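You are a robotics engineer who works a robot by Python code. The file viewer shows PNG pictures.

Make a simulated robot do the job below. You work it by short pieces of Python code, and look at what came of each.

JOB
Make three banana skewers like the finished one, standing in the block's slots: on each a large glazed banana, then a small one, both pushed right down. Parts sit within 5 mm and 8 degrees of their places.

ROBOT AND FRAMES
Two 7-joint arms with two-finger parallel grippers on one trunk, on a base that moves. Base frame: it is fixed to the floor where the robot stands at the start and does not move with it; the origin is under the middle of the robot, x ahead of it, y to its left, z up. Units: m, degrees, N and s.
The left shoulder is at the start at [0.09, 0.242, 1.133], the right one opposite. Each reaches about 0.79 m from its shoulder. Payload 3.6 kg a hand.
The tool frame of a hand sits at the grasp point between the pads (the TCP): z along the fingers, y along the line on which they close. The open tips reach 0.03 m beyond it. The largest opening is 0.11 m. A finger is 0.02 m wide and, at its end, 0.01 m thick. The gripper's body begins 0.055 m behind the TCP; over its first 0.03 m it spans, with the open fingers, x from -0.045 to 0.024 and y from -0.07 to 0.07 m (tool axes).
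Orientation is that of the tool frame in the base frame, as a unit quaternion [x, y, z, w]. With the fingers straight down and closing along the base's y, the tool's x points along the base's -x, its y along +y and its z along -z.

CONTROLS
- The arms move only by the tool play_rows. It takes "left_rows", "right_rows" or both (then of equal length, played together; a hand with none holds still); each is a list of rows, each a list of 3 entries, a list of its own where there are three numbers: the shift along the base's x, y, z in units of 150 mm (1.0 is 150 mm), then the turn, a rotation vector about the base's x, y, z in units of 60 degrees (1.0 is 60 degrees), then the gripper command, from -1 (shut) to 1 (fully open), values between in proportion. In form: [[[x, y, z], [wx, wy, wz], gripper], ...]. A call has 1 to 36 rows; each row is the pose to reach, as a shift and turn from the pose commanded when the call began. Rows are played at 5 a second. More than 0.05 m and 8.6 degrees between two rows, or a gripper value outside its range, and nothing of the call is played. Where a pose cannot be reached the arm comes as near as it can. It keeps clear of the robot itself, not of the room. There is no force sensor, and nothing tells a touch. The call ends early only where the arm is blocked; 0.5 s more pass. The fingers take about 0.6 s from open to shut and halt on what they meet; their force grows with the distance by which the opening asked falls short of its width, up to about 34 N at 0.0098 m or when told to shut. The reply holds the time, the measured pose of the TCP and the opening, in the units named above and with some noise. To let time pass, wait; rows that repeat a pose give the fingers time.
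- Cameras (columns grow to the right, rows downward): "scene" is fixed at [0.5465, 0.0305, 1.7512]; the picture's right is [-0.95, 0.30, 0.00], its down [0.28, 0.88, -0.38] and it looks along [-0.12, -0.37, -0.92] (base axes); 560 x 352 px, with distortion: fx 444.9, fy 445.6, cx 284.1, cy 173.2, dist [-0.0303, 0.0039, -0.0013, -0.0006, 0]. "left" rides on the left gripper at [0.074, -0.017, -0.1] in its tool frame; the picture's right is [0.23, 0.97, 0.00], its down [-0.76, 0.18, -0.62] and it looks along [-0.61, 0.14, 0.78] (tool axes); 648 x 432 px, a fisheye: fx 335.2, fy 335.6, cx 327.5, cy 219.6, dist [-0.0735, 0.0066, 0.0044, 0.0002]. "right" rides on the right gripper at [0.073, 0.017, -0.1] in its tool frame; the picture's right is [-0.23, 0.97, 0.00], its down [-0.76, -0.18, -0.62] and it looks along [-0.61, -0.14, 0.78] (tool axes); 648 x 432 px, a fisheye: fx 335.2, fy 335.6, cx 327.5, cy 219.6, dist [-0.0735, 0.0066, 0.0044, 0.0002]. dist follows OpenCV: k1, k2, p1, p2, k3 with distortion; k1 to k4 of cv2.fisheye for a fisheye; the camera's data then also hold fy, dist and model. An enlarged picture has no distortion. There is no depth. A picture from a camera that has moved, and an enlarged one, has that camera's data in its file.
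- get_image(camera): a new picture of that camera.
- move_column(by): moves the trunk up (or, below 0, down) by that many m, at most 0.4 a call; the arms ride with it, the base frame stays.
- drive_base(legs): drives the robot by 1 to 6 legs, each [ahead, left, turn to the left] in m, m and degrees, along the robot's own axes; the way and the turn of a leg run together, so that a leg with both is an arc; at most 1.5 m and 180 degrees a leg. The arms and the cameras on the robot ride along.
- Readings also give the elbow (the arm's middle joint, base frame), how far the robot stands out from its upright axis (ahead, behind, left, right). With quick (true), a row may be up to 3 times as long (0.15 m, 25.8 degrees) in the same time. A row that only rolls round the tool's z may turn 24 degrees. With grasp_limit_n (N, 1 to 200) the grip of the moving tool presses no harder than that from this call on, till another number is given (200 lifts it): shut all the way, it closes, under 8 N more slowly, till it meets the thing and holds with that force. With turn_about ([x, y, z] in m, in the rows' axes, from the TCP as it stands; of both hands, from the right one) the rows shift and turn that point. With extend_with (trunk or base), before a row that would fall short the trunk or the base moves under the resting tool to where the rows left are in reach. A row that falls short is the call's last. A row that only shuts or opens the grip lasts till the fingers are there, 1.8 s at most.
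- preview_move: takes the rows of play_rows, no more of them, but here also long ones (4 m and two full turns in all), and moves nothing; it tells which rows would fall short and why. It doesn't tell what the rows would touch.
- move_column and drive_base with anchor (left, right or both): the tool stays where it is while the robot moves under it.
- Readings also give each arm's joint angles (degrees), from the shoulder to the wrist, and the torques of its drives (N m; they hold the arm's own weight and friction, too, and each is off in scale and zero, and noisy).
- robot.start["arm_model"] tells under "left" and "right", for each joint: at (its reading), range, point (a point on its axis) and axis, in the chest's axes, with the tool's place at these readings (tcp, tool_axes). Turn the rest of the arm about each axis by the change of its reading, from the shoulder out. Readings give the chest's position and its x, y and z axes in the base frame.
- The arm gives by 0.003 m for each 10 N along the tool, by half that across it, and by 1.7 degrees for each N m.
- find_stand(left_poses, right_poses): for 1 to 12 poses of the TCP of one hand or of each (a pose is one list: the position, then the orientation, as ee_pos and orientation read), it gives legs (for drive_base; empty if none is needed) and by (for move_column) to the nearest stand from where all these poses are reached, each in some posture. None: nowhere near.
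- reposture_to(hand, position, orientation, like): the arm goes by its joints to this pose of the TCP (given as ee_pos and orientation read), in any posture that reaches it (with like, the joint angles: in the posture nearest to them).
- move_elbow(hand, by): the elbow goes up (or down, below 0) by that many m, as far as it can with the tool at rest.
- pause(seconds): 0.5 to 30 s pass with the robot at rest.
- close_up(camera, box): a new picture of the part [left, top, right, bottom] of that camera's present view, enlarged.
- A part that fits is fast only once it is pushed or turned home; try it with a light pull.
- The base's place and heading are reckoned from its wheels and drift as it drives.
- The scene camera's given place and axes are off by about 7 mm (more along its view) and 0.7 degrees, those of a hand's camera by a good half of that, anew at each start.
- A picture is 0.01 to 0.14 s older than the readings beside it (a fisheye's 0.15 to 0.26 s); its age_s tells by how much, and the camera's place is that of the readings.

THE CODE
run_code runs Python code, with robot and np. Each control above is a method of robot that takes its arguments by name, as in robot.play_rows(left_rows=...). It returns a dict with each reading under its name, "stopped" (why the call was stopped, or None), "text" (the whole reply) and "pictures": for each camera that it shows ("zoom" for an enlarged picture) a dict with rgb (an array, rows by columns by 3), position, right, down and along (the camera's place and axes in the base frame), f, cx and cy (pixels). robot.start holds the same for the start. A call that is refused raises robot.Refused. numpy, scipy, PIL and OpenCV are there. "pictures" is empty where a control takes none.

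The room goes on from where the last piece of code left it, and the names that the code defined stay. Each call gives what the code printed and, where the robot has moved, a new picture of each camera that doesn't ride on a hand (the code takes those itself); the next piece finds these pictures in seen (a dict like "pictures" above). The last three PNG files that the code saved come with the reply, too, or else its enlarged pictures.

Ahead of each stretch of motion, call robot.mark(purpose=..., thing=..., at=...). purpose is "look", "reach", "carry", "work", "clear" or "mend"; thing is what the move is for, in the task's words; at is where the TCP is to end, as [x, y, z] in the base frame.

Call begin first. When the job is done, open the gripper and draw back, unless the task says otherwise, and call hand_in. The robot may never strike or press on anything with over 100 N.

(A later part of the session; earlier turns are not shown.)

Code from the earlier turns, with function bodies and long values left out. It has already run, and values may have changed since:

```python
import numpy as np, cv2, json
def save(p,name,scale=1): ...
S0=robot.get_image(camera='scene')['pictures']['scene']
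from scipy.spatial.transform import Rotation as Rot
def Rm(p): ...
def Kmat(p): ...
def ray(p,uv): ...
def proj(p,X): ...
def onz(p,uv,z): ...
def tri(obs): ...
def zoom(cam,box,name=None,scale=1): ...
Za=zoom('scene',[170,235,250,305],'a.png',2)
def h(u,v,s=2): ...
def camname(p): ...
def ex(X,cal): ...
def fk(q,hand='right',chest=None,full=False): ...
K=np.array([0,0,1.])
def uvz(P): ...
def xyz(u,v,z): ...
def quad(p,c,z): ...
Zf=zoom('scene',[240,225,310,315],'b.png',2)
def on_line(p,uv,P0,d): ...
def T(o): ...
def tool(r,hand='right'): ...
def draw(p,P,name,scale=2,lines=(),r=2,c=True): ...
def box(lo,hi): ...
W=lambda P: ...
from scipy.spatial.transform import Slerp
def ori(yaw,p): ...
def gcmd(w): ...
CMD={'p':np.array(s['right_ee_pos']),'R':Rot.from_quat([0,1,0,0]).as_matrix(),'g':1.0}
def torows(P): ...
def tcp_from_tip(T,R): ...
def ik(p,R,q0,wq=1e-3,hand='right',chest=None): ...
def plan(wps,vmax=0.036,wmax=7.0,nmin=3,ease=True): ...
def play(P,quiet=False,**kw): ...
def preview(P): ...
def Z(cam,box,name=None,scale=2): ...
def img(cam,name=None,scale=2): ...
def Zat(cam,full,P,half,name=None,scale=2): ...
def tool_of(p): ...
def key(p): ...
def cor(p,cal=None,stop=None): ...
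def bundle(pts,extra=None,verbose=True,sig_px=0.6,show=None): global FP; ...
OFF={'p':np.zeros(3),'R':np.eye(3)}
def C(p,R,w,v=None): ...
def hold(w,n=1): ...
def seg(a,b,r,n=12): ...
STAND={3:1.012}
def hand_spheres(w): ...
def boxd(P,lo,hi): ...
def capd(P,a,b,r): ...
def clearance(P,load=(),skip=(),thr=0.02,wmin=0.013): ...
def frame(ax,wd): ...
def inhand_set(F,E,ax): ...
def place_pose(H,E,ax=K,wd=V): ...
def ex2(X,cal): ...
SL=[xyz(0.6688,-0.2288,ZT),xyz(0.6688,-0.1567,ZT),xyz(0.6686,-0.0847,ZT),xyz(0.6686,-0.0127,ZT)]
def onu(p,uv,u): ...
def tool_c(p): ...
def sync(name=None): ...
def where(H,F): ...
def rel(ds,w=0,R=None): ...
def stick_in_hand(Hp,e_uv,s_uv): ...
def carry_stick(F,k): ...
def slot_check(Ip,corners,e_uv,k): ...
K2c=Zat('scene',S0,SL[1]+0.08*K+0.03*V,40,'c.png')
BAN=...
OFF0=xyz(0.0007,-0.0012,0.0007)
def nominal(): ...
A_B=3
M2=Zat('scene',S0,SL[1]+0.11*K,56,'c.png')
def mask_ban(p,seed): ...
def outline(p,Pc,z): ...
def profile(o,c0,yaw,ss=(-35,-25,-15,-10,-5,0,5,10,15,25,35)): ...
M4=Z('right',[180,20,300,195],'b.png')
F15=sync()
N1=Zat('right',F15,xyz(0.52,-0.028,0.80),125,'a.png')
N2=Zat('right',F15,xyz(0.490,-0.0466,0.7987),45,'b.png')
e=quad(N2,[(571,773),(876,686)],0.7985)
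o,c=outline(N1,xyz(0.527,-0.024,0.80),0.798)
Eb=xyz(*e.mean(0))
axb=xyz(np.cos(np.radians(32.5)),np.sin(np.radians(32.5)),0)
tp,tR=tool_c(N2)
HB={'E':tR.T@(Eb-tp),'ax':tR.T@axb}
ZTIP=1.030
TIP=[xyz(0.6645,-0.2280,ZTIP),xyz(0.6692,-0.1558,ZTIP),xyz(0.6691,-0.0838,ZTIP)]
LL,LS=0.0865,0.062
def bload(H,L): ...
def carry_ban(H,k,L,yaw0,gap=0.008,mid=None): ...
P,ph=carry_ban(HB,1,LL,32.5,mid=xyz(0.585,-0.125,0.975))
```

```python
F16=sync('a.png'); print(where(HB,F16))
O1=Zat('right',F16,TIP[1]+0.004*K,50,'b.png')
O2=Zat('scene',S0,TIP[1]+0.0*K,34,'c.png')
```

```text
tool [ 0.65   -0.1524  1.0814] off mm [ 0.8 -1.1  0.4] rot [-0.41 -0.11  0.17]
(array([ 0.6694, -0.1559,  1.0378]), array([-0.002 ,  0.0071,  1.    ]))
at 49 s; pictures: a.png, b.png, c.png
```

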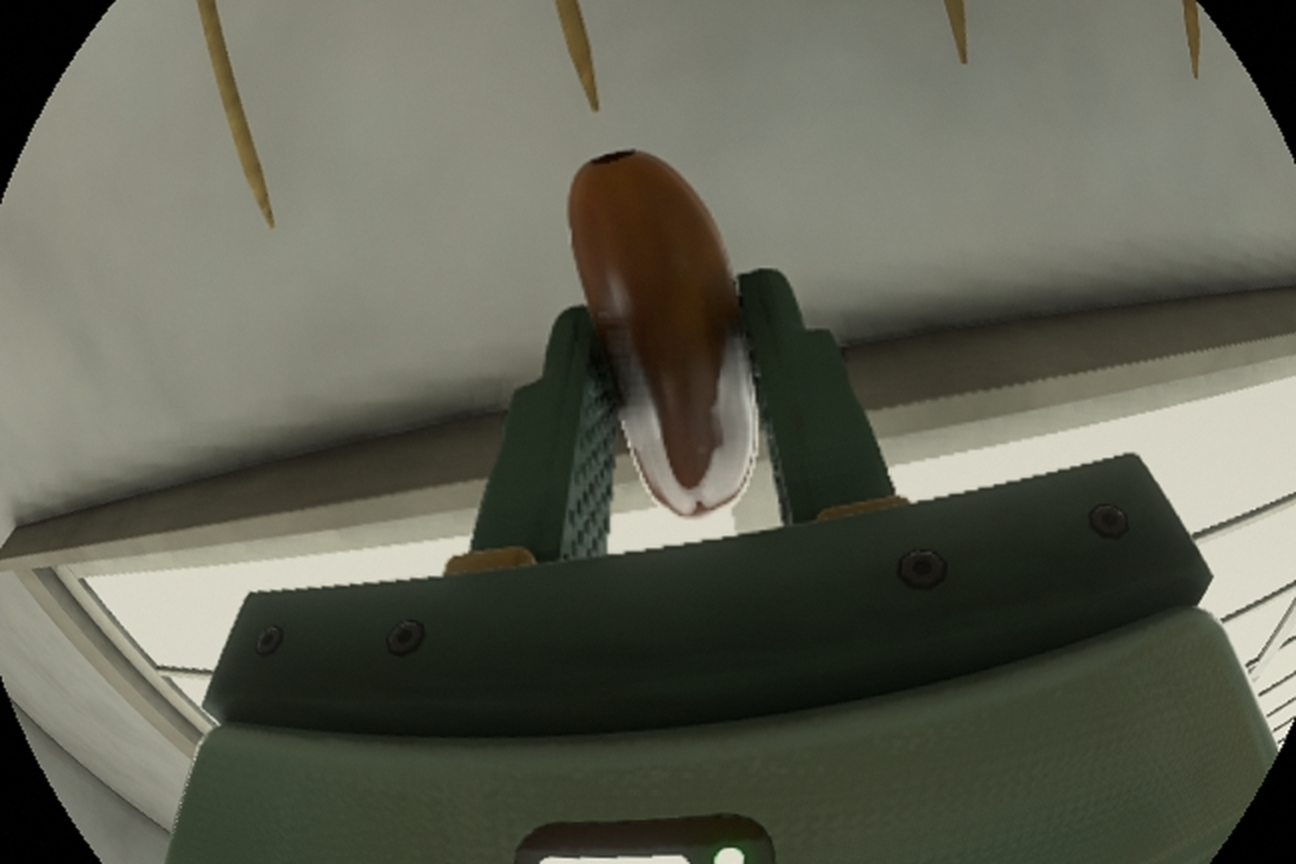

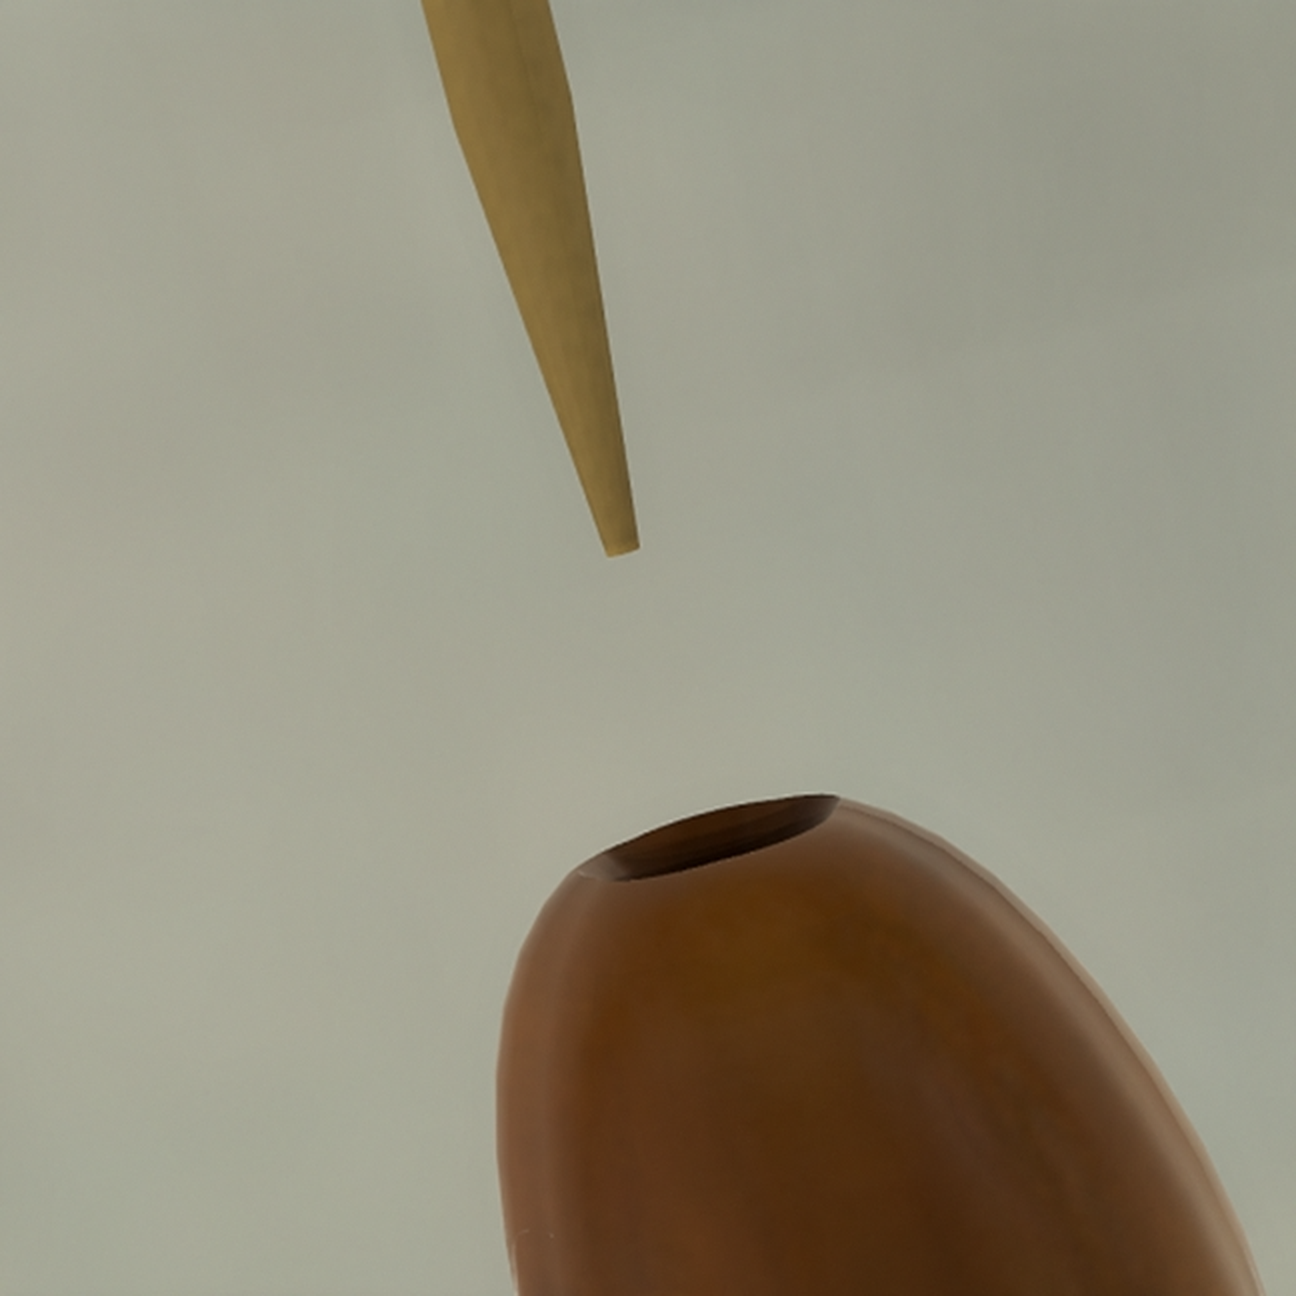

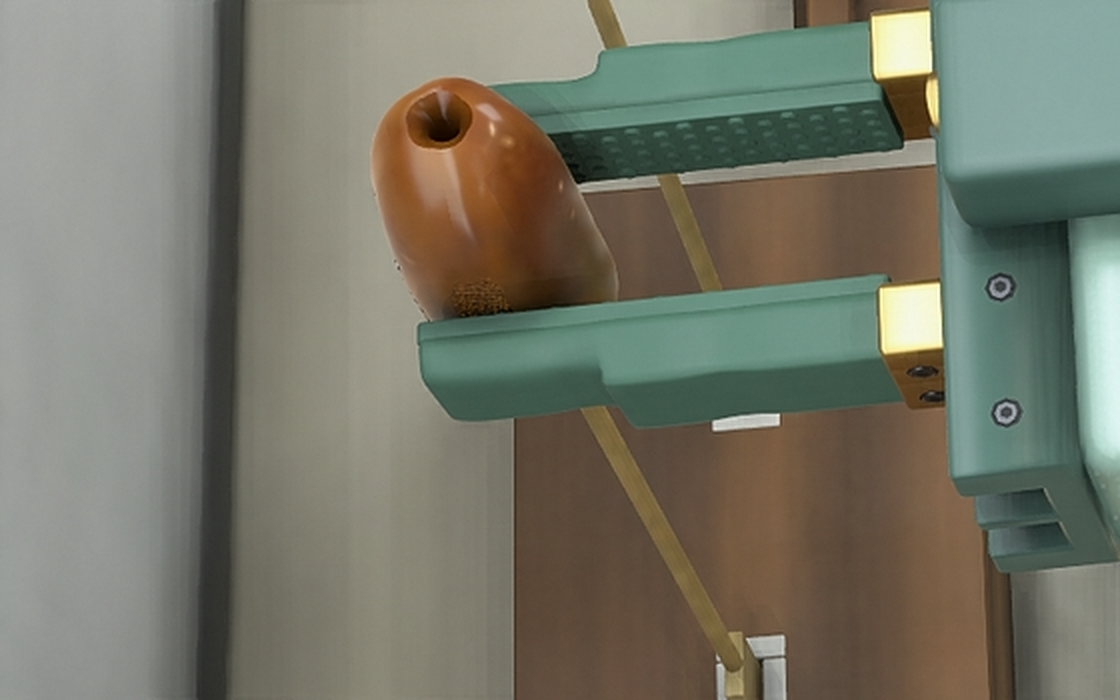

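```python
print('tip2',T([(O1,h(624,553)),(K2c,h(459,43))]))
print('tip1',T([(F16,h(273,228)),(M2,h(519,21))]),'tip3',T([(F16,h(964,64)),(K2c,h(459,384))]),'tip4',T([(F16,h(1196,78)),(Za,h(311,251))]))
eb=[uvz(onu(O1,h(*a),0.6694)) for a in ((577,872),(840,797))]; print('hole',eb,np.mean(eb,0),np.linalg.norm(eb[0]-eb[1]))
zt_=np.mean(eb,0)[2]+LL
print('top hole',uvz(onz(cor(O2),h(439.5,119),zt_)), 'dia u',np.linalg.norm(np.diff(quad(O2,[(406,124),(472,115)],zt_),axis=0)),'dia v',np.linalg.norm(np.diff(quad(O2,[(437,90),(441,149)],zt_),axis=0)))
```

```text
tip2 (array([ 0.6693, -0.1561,  1.0283]), array([0., 0.]))
tip1 (array([ 0.6648, -0.2281,  1.0281]), array([0.1, 0.1])) tip3 (array([ 0.6695, -0.0842,  1.0281]), array([0.1, 0.1])) tip4 (array([ 0.6723, -0.0124,  1.0278]), array([0.1, 0.1]))
hole [array([ 0.6694, -0.1607,  1.0379]), array([ 0.6694, -0.1507,  1.0375])] [ 0.6694 -0.1557  1.0377] 0.010019180757012813
top hole [ 0.6688 -0.1546  1.1242] dia u 0.009982430198316926 dia v 0.009993305887590022
at 49 s; pictures: none, as the robot has not moved
```

```python
ZTIP=1.0281
TIP=[xyz(0.6648,-0.2281,ZTIP),xyz(0.6693,-0.1561,ZTIP),xyz(0.6695,-0.0842,ZTIP)]
robot.mark(purpose='work',thing='large glazed banana',at=(CMD['p']-0.184*K).tolist())
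p_start=CMD['p'].copy()
P=plan([(CMD['p']+xyz(0,-0.0005,-0.036),CMD['R'],-1.0,0.008)]); r=play(P)
F17=sync('a.png'); print(where(HB,F17))
O3=Zat('right',F17,TIP[1]-0.03*K,50,'b.png',1)
```

```text
rows 7 stopped None t 50.4 uvz [ 0.6512 -0.1521  1.0453] err mm [ 2.  -0.3  0.3] rot err [-0.33  0.04  0.18] w 0.0284
  q [55.2, 53.1, -50.6, 123.9, 10.7, -86.3, 99.6] tau [15.77, 2.56, 5.45, 1.8, -1.3, -0.24, -0.04] elbow [0.2447, -0.4771, 0.9981] chest [0.071, 0.0005, 1.1363]
tool [ 0.6497 -0.1528  1.0442] off mm [ 0.5 -1.  -0.8] rot [-0.34 -0.02  0.15]
(array([ 0.669 , -0.1563,  1.0006]), array([-0.0004,  0.0059,  1.    ]))
at 50 s; pictures: scene, a.png, b.png
```

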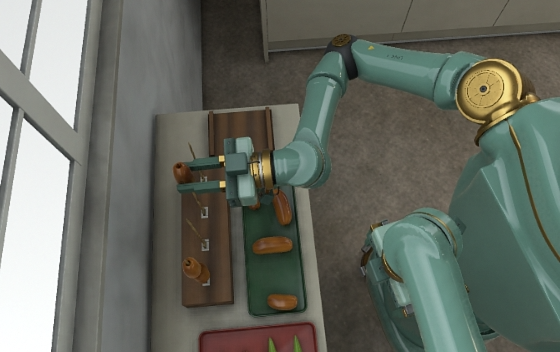

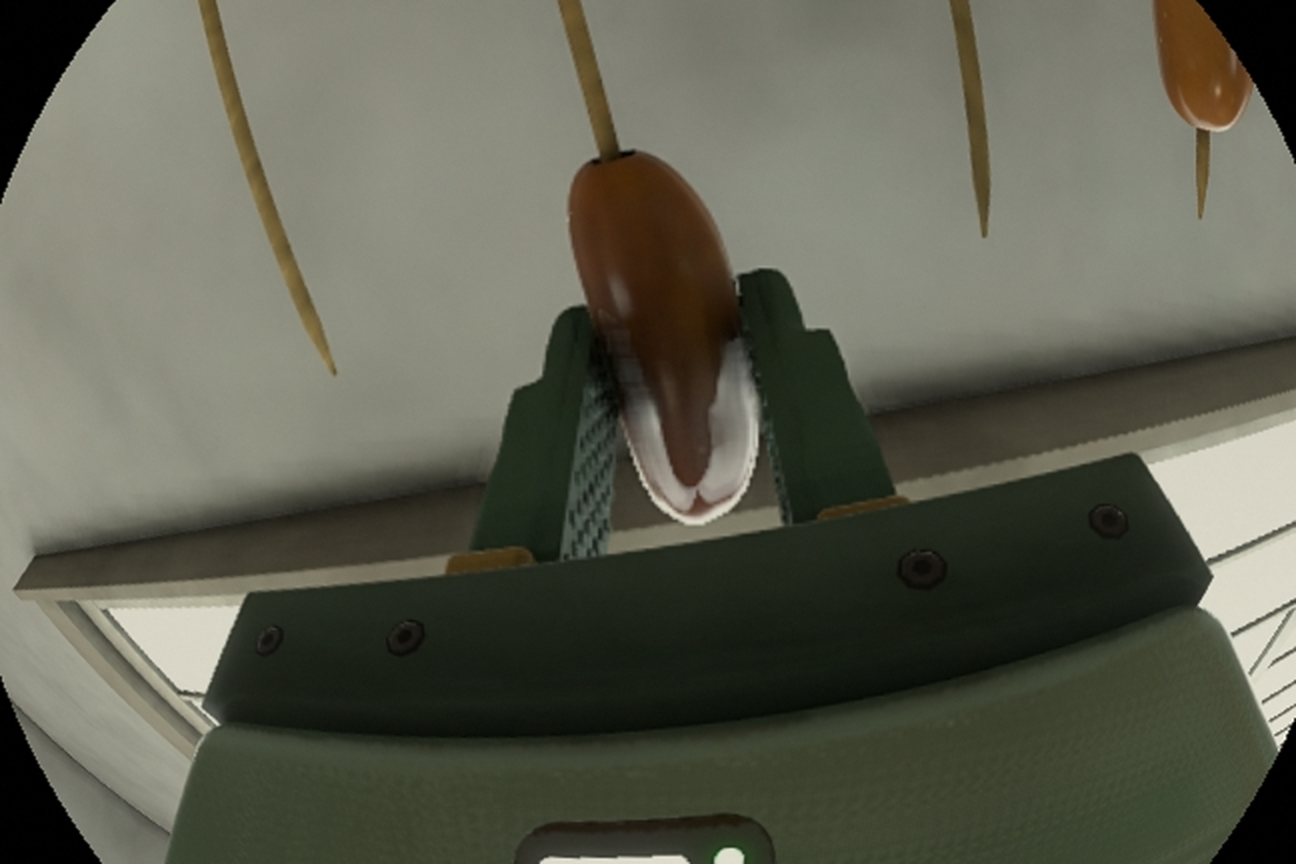

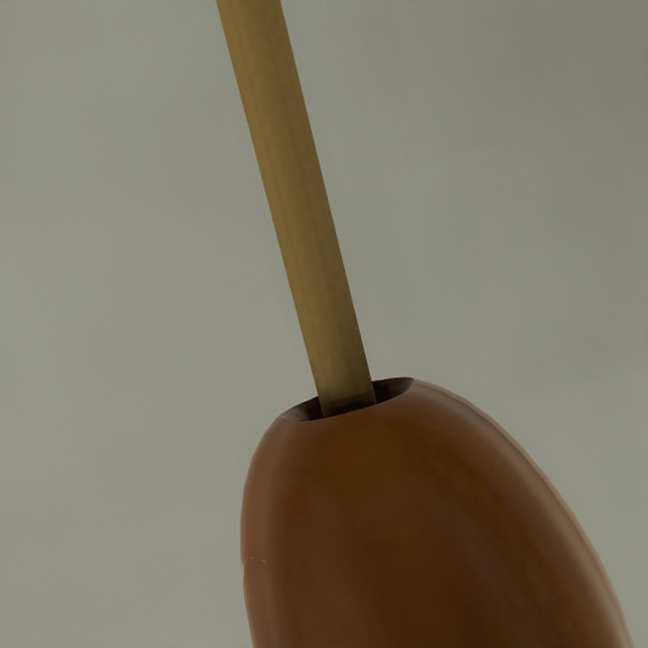

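```python
nominal()
Rend=Rot.from_rotvec(np.radians(xyz(0.25,0,0))).as_matrix()@CMD['R']
P=plan([(p_start+xyz(-0.0004,-0.0011,-0.172),Rend,-1.0,0.018),(p_start+xyz(-0.0004,-0.0011,-0.1845),Rend,-1.0,0.006)])
clearance(P,wmin=0.03,skip=('stick2',)); preview(P)
r=play(P)
F18=sync('a.png'); print(where(HB,F18))
O4=Zat('right',F18,SL[1]+0.02*K,50,'b.png')
```

```text
clear: 12 {('cam', 'L1'): (0.0063, 11)}
preview: 12 every row is in reach
rows 12 stopped None t 53.2 uvz [ 0.6506 -0.1544  0.8996] err mm [ 1.8 -1.9  3.1] rot err [-0.06 -0.15  0.34] w 0.0284
  q [43.3, 49.1, -59.6, 109.2, -16.3, -75.6, 115.6] tau [13.27, 3.01, 4.12, 2.0, -0.26, -0.13, -0.03] elbow [0.2208, -0.4606, 0.954] chest [0.0705, 0.0007, 1.1362]
tool [ 0.6511 -0.1547  0.9   ] off mm [ 2.3 -2.3  3.5] rot [-0.12 -0.28  0.05]
(array([ 0.6706, -0.1579,  0.8563]), array([-0.0048, -0.0022,  1.    ]))
at 53 s; pictures: scene, a.png, b.png
```

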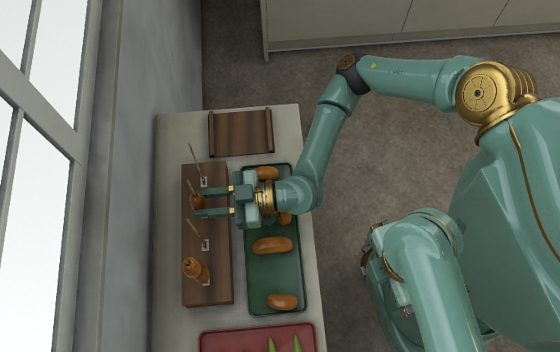

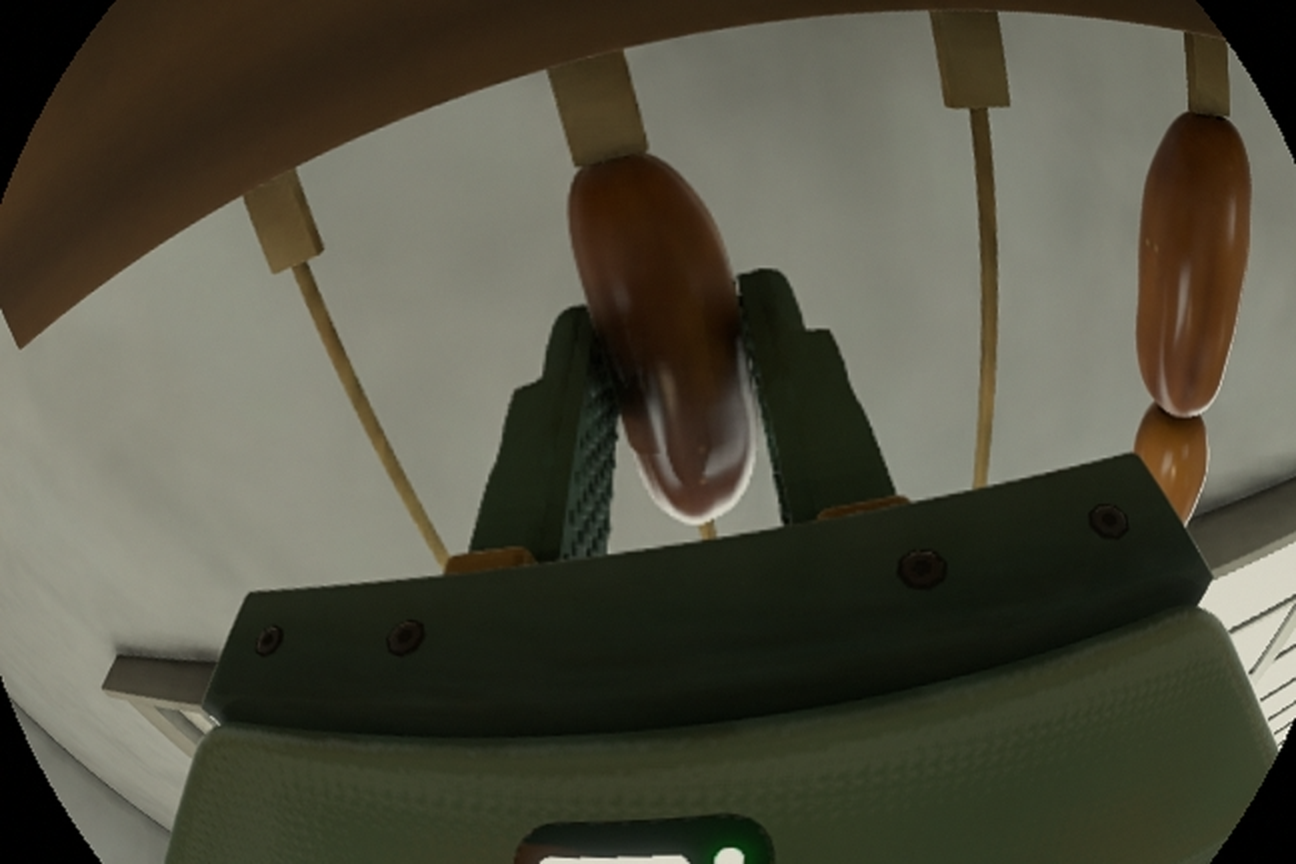

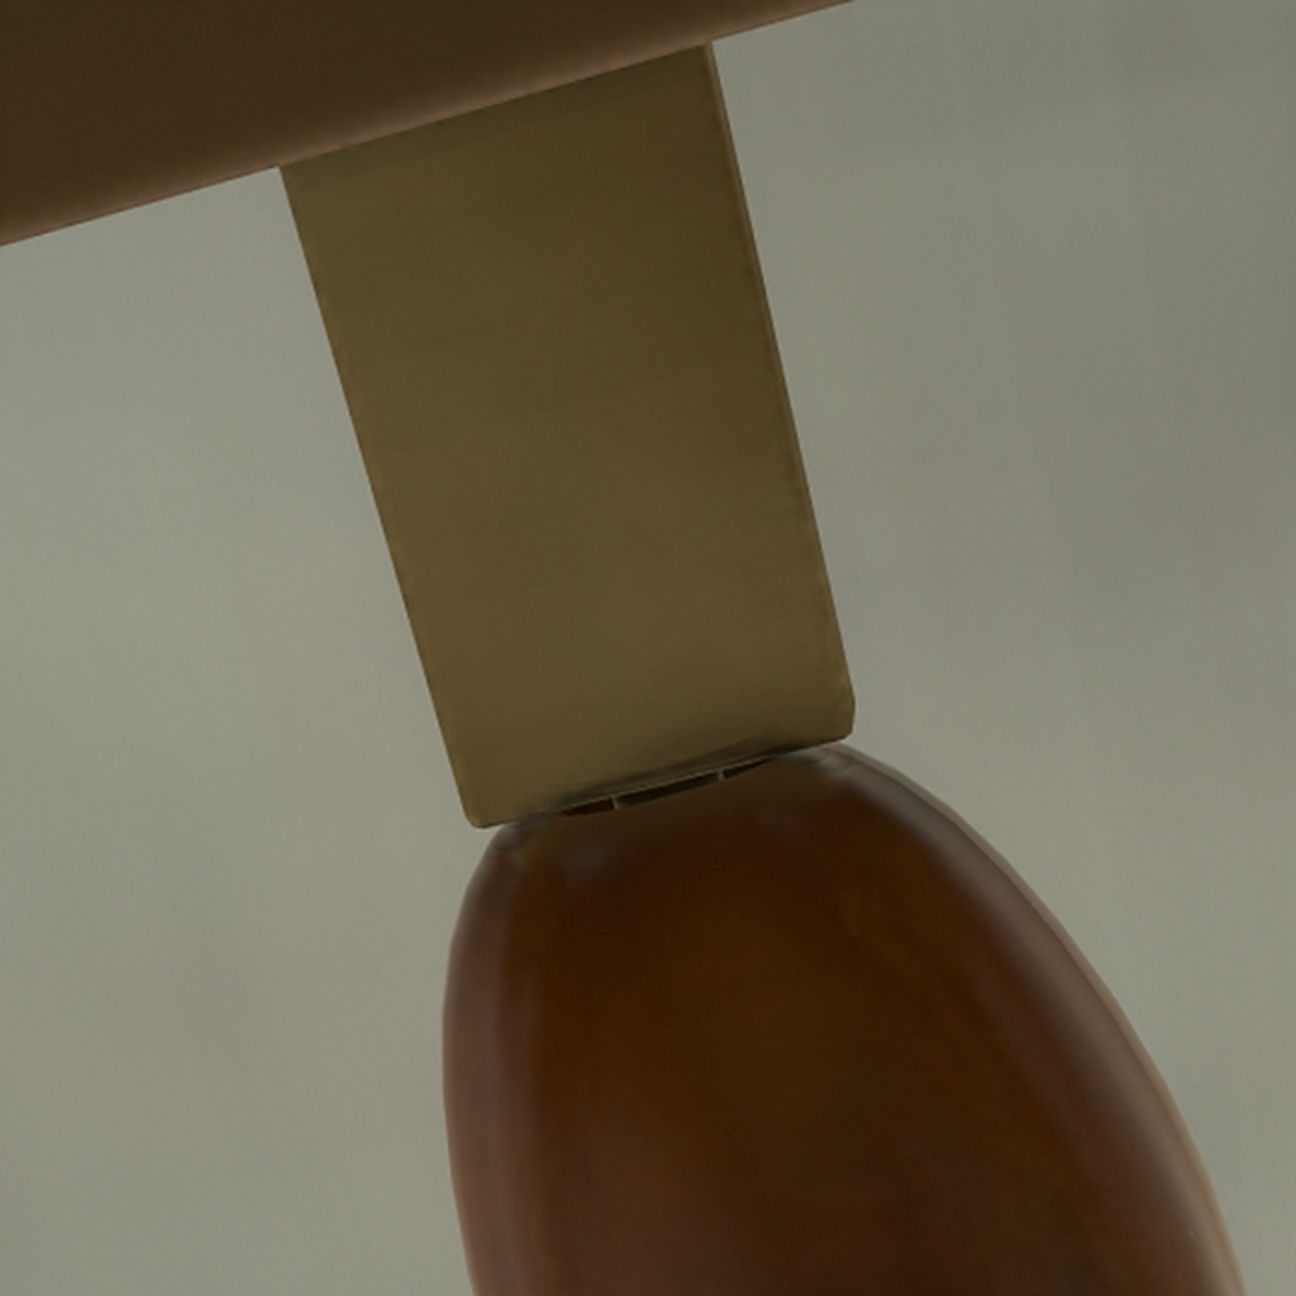

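```python
print('shoulders',[uvz(onu(F18,h(*a),0.667)) for a in ((298,261),(611,157),(979,106),(1209,113))])
o,c=outline(M4,xyz(0.528,-0.078,0.80),0.7975); profile(o,np.array([0.5285,-0.0777]),0,ss=(-35,-20,-10,0,10,20,35))
o,c=outline(Zf,xyz(0.528,-0.078,0.80),0.7975); profile(o,np.array([0.5285,-0.0777]),0,ss=(-35,-20,-10,0,10,20,35))
STAND[1]=0.943
def release_to(Tg,Rg,wopen,wpre,thing_rel,thing_next,mid=None,up=0.03,do=True,hpre=0.04,skip=()):
    nominal(); tp,tR=CMD['p']+OFF0,CMD['R']
    pre=tcp_from_tip(Tg,Rg)+hpre*K
    sl=Slerp([0,1],Rot.from_matrix([tR,Rg])); a=uvz(tp); b=uvz(pre)
    m=xyz(0.565,0.5*(a[1]+b[1]),max(0.925,a[2]-0.03)) if mid is None else mid
    g0=CMD['g']; CMD['g']=gcmd(wopen)
    wps=[C(tp+xyz(-0.042,0,up),sl(0.04).as_matrix(),wopen,0.022),C(m,sl(0.5).as_matrix(),wpre),C(pre+0.018*K,sl(0.96).as_matrix(),wpre),C(pre,Rg,wpre,0.02)]
    P=plan(wps); clearance(P,skip=skip); preview(P); CMD['g']=g0
    return P
Rg=ori(0,-A_B); Tg=xyz(0.5285,-0.080,0.787)
P=release_to(Tg,Rg,0.048,0.048,'','')
```

```text
shoulders [array([ 0.667 , -0.2278,  0.8556]), array([ 0.667 , -0.1573,  0.8555]), array([ 0.667 , -0.0858,  0.8557]), array([ 0.667 , -0.0167,  0.8555])]
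extent -43.6 44.9 end y -0.1 -0.4
-35 lo -15.4 hi 12.5 mid -1.4 w 27.9
-20 lo -20.4 hi 14.2 mid -3.1 w 34.6
-10 lo -20.8 hi 14.1 mid -3.4 w 34.9
0 lo -21.1 hi 14.0 mid -3.5 w 35.0
10 lo -21.0 hi 14.3 mid -3.4 w 35.3
20 lo -20.2 hi 14.4 mid -2.9 w 34.6
35 lo -15.0 hi 12.8 mid -1.1 w 27.7
extent -43.5 43.1 end y -0.6 -0.7
-35 lo -16.2 hi 12.1 mid -2.0 w 28.2
-20 lo -21.6 hi 13.7 mid -3.9 w 35.3
-10 lo -21.9 hi 13.4 mid -4.2 w 35.3
0 lo -22.2 hi 13.5 mid -4.3 w 35.7
10 lo -22.3 hi 13.3 mid -4.5 w 35.7
20 lo -21.5 hi 13.6 mid -3.9 w 35.1
35 lo -15.3 hi 12.3 mid -1.5 w 27.6
clear: 17 {('cam', 'L1'): (0.0038, 0), ('finger', 'stick2'): (0.0164, 0), ('finger', 'fruit2'): (0.0004, 0), ('finger', 'L2'): (0.0199, 16)}
preview: 17 every row is in reach
at 53 s; pictures: scene
```

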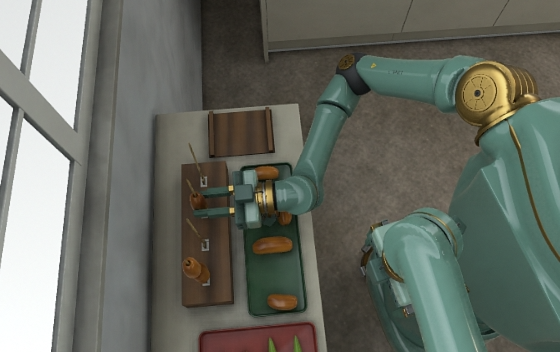

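```python
def go_next(P,wopen,thing_rel,thing_next,Tg,Rg):
    robot.mark(purpose='clear',thing=thing_rel,at=(CMD['p']+xyz(-0.042,0,0.03)).tolist())
    play(hold(wopen,1))
    robot.mark(purpose='reach',thing=thing_next,at=tcp_from_tip(Tg,Rg).tolist())
    return play(P)
Tg=xyz(0.5285,-0.0813,0.787)
P=release_to(Tg,Rg,0.050,0.048,'','',up=0.036)
r=go_next(P,0.050,'large glazed banana','large glazed banana',Tg,Rg)
```

```text
clear: 18 {('cam', 'L1'): (0.0049, 0), ('finger', 'stick2'): (0.0174, 0), ('finger', 'fruit2'): (0.0014, 0), ('finger', 'L2'): (0.0191, 17)}
preview: 18 every row is in reach
rows 1 stopped None t 53.8 uvz [ 0.6519 -0.153   0.8969] err mm [ 3.1 -0.6  0.4] rot err [-0.08 -0.07  0.01] w 0.0496
  q [43.3, 49.0, -59.7, 109.1, -16.5, -75.5, 115.7] tau [14.71, 3.24, 5.08, 2.95, -1.19, -0.42, 0.01] elbow [0.2196, -0.4623, 0.9501] chest [0.0709, 0.0006, 1.1361]
rows 18 stopped None t 57.8 uvz [ 0.5307 -0.0797  0.8572] err mm [1.3 0.4 0.9] rot err [-0.    0.11 -0.07] w 0.0482
  q [61.6, 33.5, -50.6, 99.9, 116.4, -140.2, 117.8] tau [18.48, 0.66, 4.91, 2.34, 0.02, 0.0, -0.1] elbow [0.312, -0.396, 0.9736] chest [0.0702, 0.0004, 1.1378]
at 58 s; pictures: scene
```

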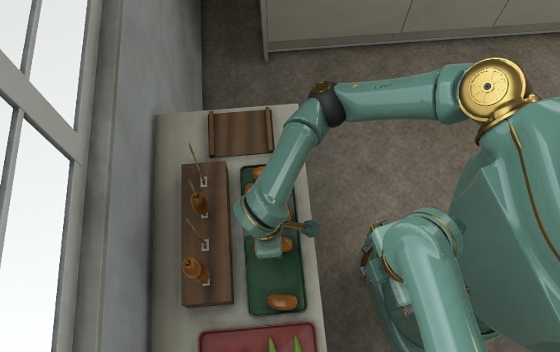

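```python
F19=sync('a.png')
M1b=Zat('right',F19,xyz(0.528,-0.08,0.80),110,'b.png',1)
M2b=Zat('scene',S0,SL[1]+0.11*K,56,'c.png')
o,c=outline(M1b,xyz(0.528,-0.08,0.80),0.7978); profile(o,np.array([0.5285,-0.0813]),0,ss=(-35,-20,-10,0,10,20,35))
```

```text
tool [ 0.5294 -0.0817  0.8571] off mm [ 0.  -1.6  0.8] rot [0.08 0.17 0.04]
extent -44.2 46.7 end y 2.8 2.2
-35 lo -12.8 hi 15.6 mid 1.4 w 28.4
-20 lo -17.6 hi 17.1 mid -0.2 w 34.7
-10 lo -18.1 hi 16.9 mid -0.6 w 35.0
0 lo -18.4 hi 16.6 mid -0.9 w 35.1
10 lo -18.4 hi 16.9 mid -0.7 w 35.3
20 lo -17.5 hi 16.9 mid -0.3 w 34.4
35 lo -12.9 hi 15.7 mid 1.4 w 28.6
at 58 s; pictures: a.png, b.png, c.png
```

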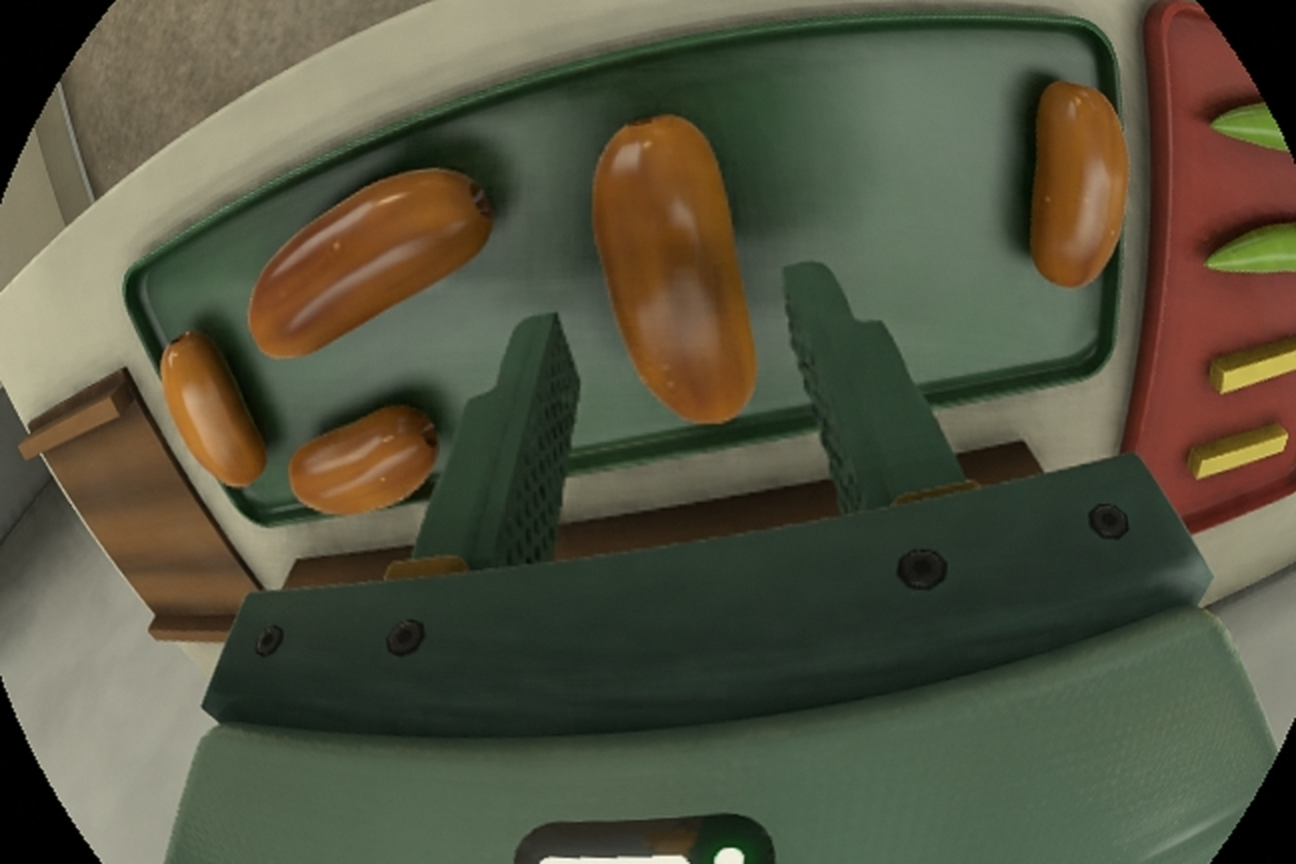

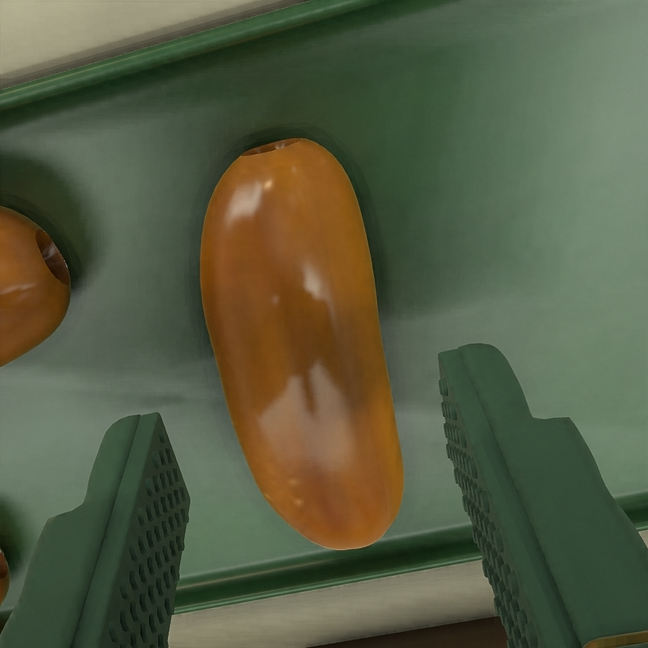

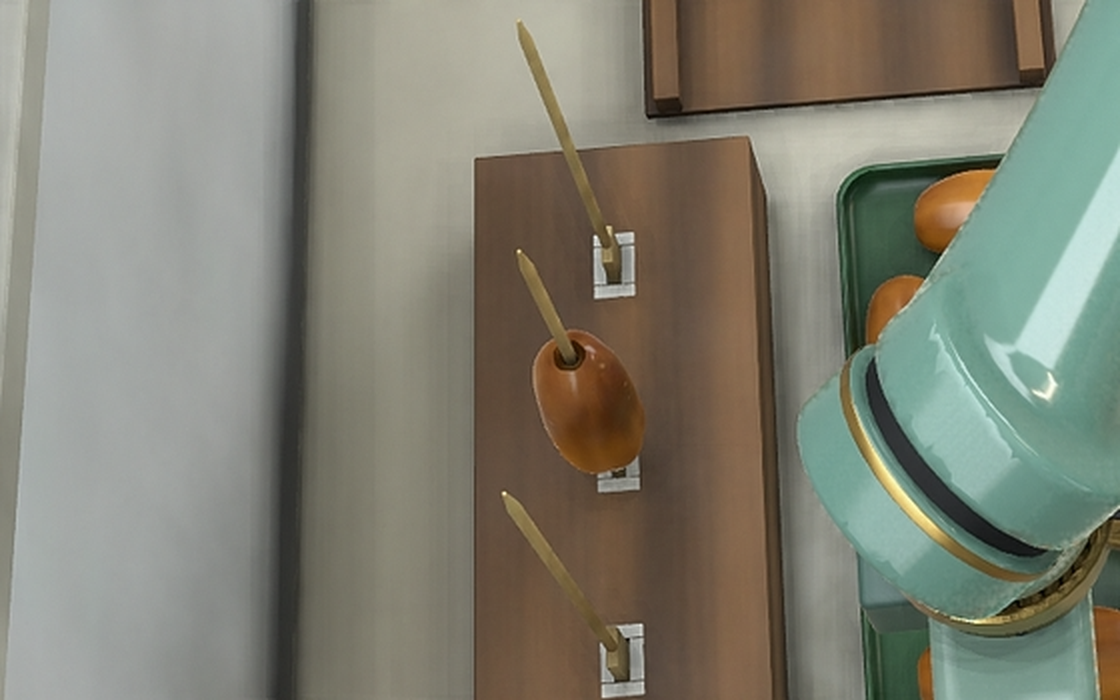

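```python
def grasp(Tg,Rg,w,name,N=12):
    sync(); OFF['p']=OFF['p']+K*(0.0007-OFF['p'][2])
    g=C(tcp_from_tip(Tg,Rg),Rg,w,0.016)
    P=plan([g]); clearance(P,skip=(name,)); P+=[(g[0],g[1],-1.0)]
    return play(P,grasp_limit_n=N)
Tg=xyz(0.5290,-0.0820,0.787)
r=grasp(Tg,Rg,0.047,'L2')
```

```text
tool [ 0.5294 -0.0817  0.8571] off mm [ 0.  -1.6  0.8] rot [0.08 0.17 0.04]
clear: 5 {('finger', 'L1'): (0.0153, 3), ('finger', 'table'): (0.0058, 4)}
rows 6 stopped None t 60.8 uvz [ 0.5328 -0.0811  0.8182] err mm [ 2.3 -0.8  1.9] rot err [-0.01  0.04 -0.01] w 0.0312
  q [55.2, 30.9, -47.1, 97.1, 106.7, -137.2, 111.0] tau [16.9, 0.84, 3.95, 2.89, 0.28, 0.11, -0.07] elbow [0.2978, -0.3831, 0.9474] chest [0.0712, -0.0009, 1.1363]
at 61 s; pictures: scene
```

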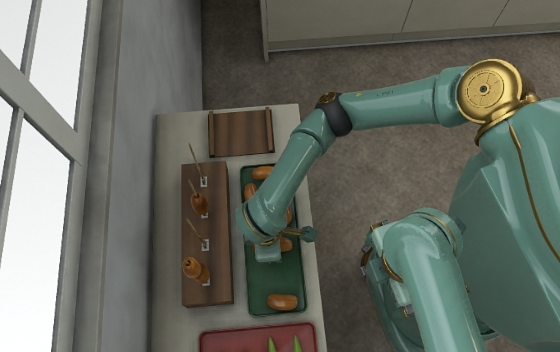

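```python
F20=sync()
N1b=Zat('right',F20,xyz(0.52,-0.08,0.80),125,'a.png',1)
N2b=Zat('right',F20,xyz(0.485,-0.078,0.7977),45,'b.png',1)
o,c=outline(N1b,xyz(0.528,-0.08,0.80),0.7978); profile(o,np.array([0.5285,-0.0813]),0,ss=(-35,-20,-10,0,10,20,35))
```

```text
tool [ 0.5332 -0.0824  0.8178] off mm [ 2.6 -2.   1.6] rot [-0.01  0.01  0.07]
extent -43.1 50.2 end y 2.8 1.6
-35 lo -11.3 hi 14.4 mid 1.6 w 25.7
-20 lo -16.6 hi 16.1 mid -0.2 w 32.6
-10 lo -17.4 hi 15.9 mid -0.7 w 33.4
0 lo -17.6 hi 13.9 mid -1.8 w 31.4
10 lo -16.5 hi 14.9 mid -0.8 w 31.3
20 lo -16.6 hi 15.2 mid -0.7 w 31.8
35 lo -14.3 hi 14.7 mid 0.2 w 29.0
at 61 s; pictures: a.png, b.png
```

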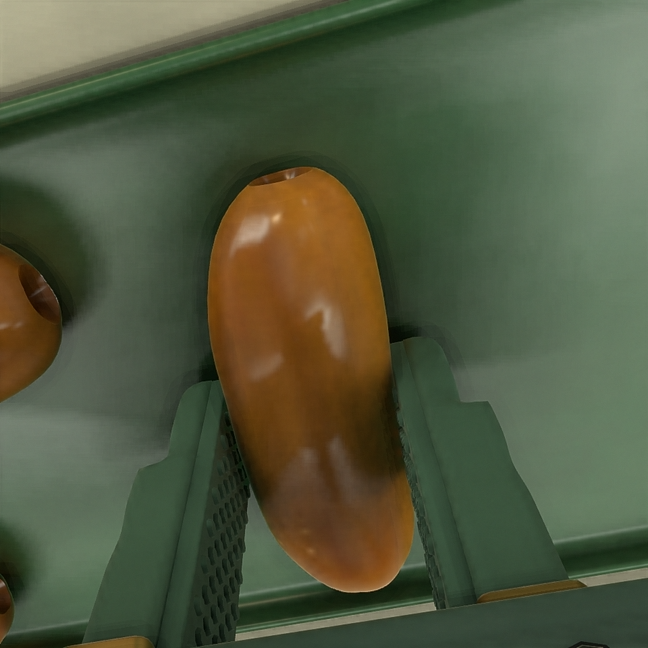

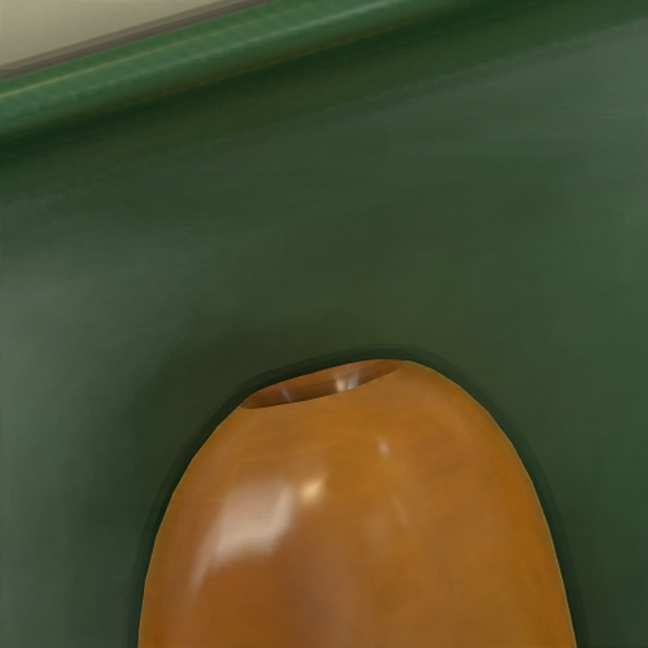

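```python
def ban_in_hand(N2,ends,z,yaw,pitch=0):
    e=uvz(onz(cor(N2),np.array(ends,float),z)); print('hole',e.mean(0),np.linalg.norm(e[0]-e[1]))
    y=np.radians(yaw); ax=xyz(np.cos(y),np.sin(y),np.radians(pitch)); ax/=np.linalg.norm(ax)
    tp,tR=tool_c(N2); H={'E':tR.T@(xyz(*e.mean(0))-tp),'ax':tR.T@ax}; print(H); return H
HB=ban_in_hand(N2b,[(239,405),(402,361)],0.7982,-0.6)
BAN.pop('L2')
P,ph=carry_ban(HB,2,LL,0,mid=xyz(0.585,-0.095,0.975)); clearance(P,bload(HB,LL),wmin=0.03,thr=0.03); preview(P)
robot.mark(purpose='carry',thing='large glazed banana',at=(ph-0.18*K).tolist())
r=play(P)
```

```text
hole [ 0.4863 -0.0788  0.7982] 0.010793927237901589
{'E': array([0.0459, 0.0037, 0.0219]), 'ax': array([-0.9987, -0.0111, -0.0497])}
clear: 18 {('load', 'table'): (0.0047, 0), ('finger', 'table'): (0.0107, 0), ('load', 'L1'): (0.0254, 0), ('finger', 'L1'): (0.0226, 0), ('cam', 'lefthand'): (0.028, 5), ('wrist', 'lefthand'): (0.0115, 12), ('load', 'stick3'): (-0.0055, 17)}
preview: 18 every row is in reach
rows 18 stopped None t 64.7 uvz [ 0.6495 -0.0871  1.0832] err mm [ 0.3 -0.8  0.9] rot err [-0.08 -0.07 -0.05] w 0.0311
  q [67.1, 41.8, -57.0, 121.2, 18.4, -100.0, 100.1] tau [18.14, 1.46, 5.5, 2.01, -1.36, -0.31, 0.02] elbow [0.3057, -0.4328, 1.0059] chest [0.0715, -0.001, 1.1359]
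at 65 s; pictures: scene
```

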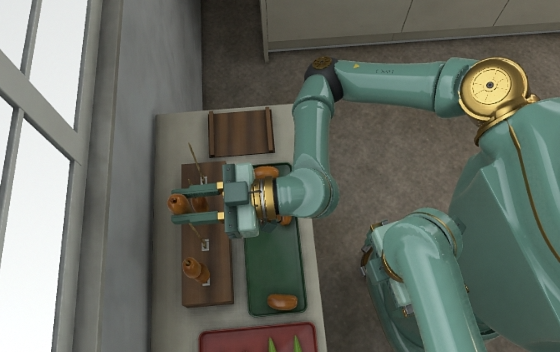

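```python
F21=sync('a.png'); print(where(HB,F21))
O1b=Zat('right',F21,TIP[2]+0.004*K,50,'b.png',1)
O2b=Zat('scene',S0,TIP[2]+0.03*K,34,'c.png')
```

```text
tool [ 0.6501 -0.0885  1.0822] off mm [ 1.  -2.2 -0.1] rot [-0.12 -0.15 -0.06]
(array([ 0.6699, -0.0854,  1.0354]), array([-0.0026,  0.002 ,  1.    ]))
at 65 s; pictures: a.png, b.png, c.png
```

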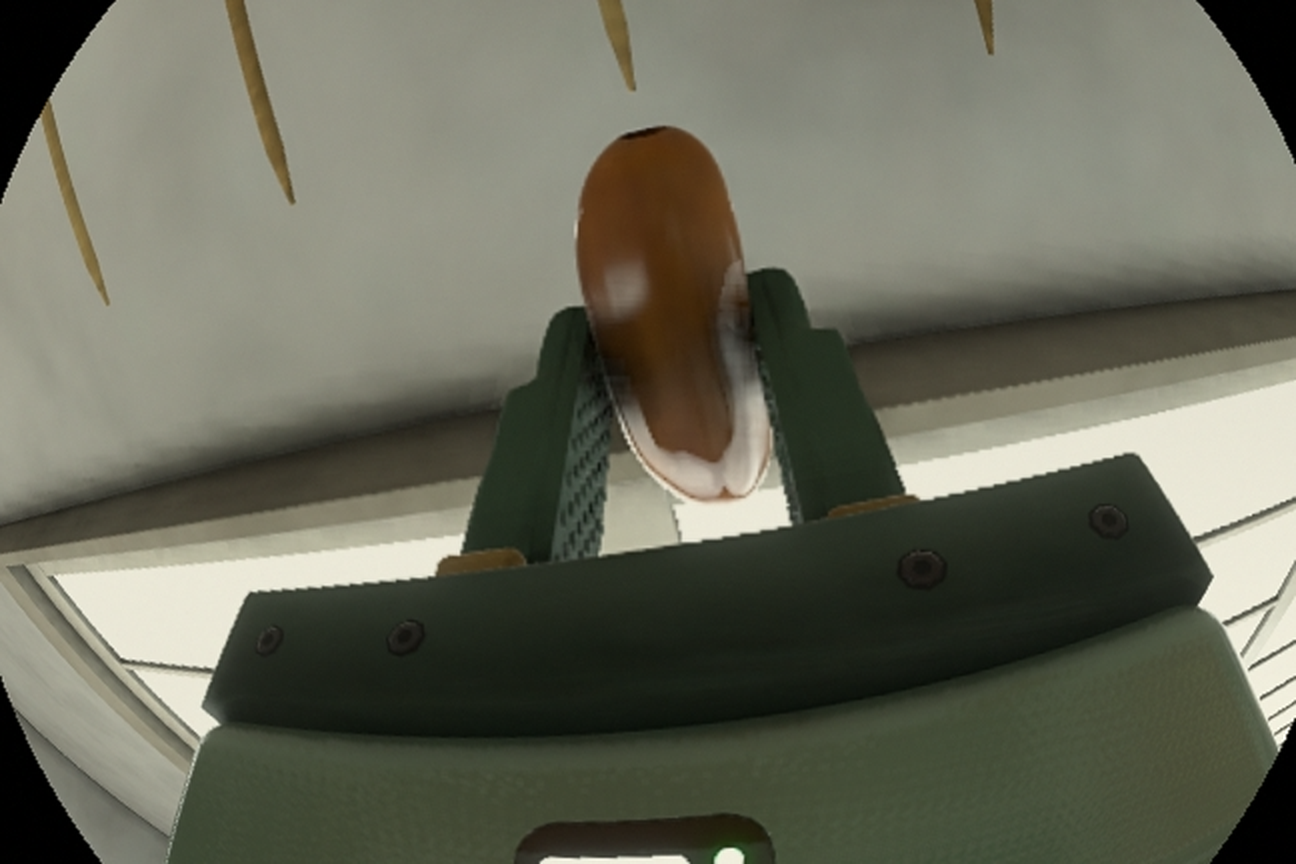

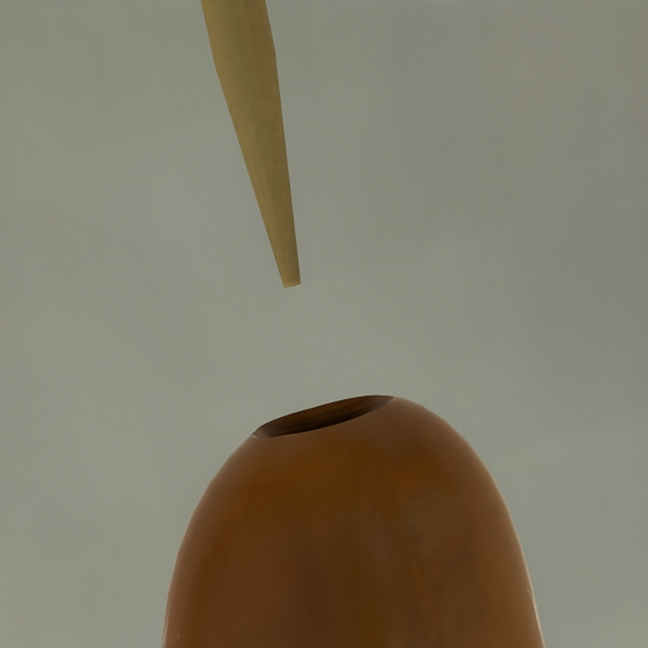

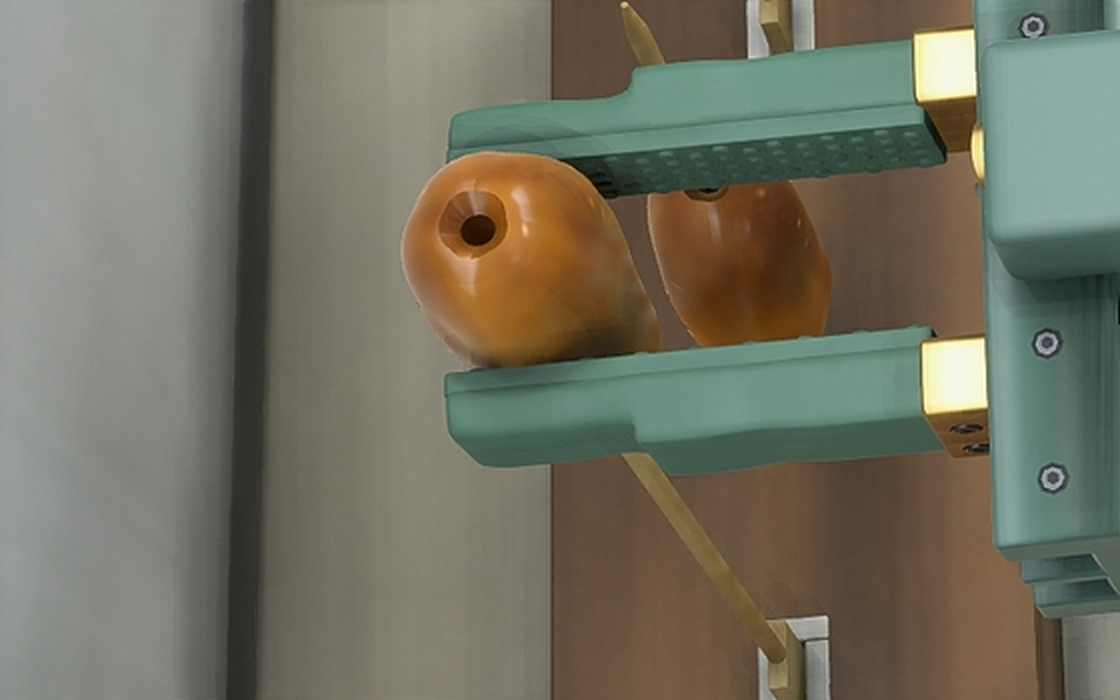

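```python
def align(Oh,tip_uv,ends,Os,top_uv,k,H,L):
    t=uvz(TIP[k]); ts=uvz(onu(Oh,tip_uv,t[0])); ub=where(H,Oh)[0][0]
    ub=uvz(CMD['p']+OFF0+CMD['R']@H['E'])[0]*0.5+ub*0.5
    eb=np.array([uvz(onu(Oh,a,ub)) for a in ends]); b=eb.mean(0)+(t-ts)
    top=uvz(onz(cor(Os),top_uv,b[2]+L))
    print('tip',t,'seen',ts,'bottom',b,'w',np.linalg.norm(eb[0]-eb[1]),'top',top)
    print('bottom-tip mm',(b-t)*1000,'top-bottom mm',(top-b)*1000,'deg',np.degrees((top-b)[:2]/L))
    return b,top
b,top=align(O1b,(292,286),[(253,434),(396,398)],O2b,h(473,224),2,HB,LL)
print('tip2',T([(F21,h(293,204)),(M2b,h(519.5,252))]))
```

```text
tip [ 0.6695 -0.0842  1.0281] seen [ 0.6695 -0.0855  1.0268] bottom [ 0.6697 -0.0839  1.0366] w 0.010758470578175838 top [ 0.669  -0.0818  1.1231]
bottom-tip mm [0.1883 0.3452 8.5322] top-bottom mm [-0.6559  2.0368 86.5   ] deg [-0.4344  1.3491]
tip2 (array([ 0.6649, -0.1564,  1.0263]), array([1., 1.]))
at 65 s; pictures: none, as the robot has not moved
```

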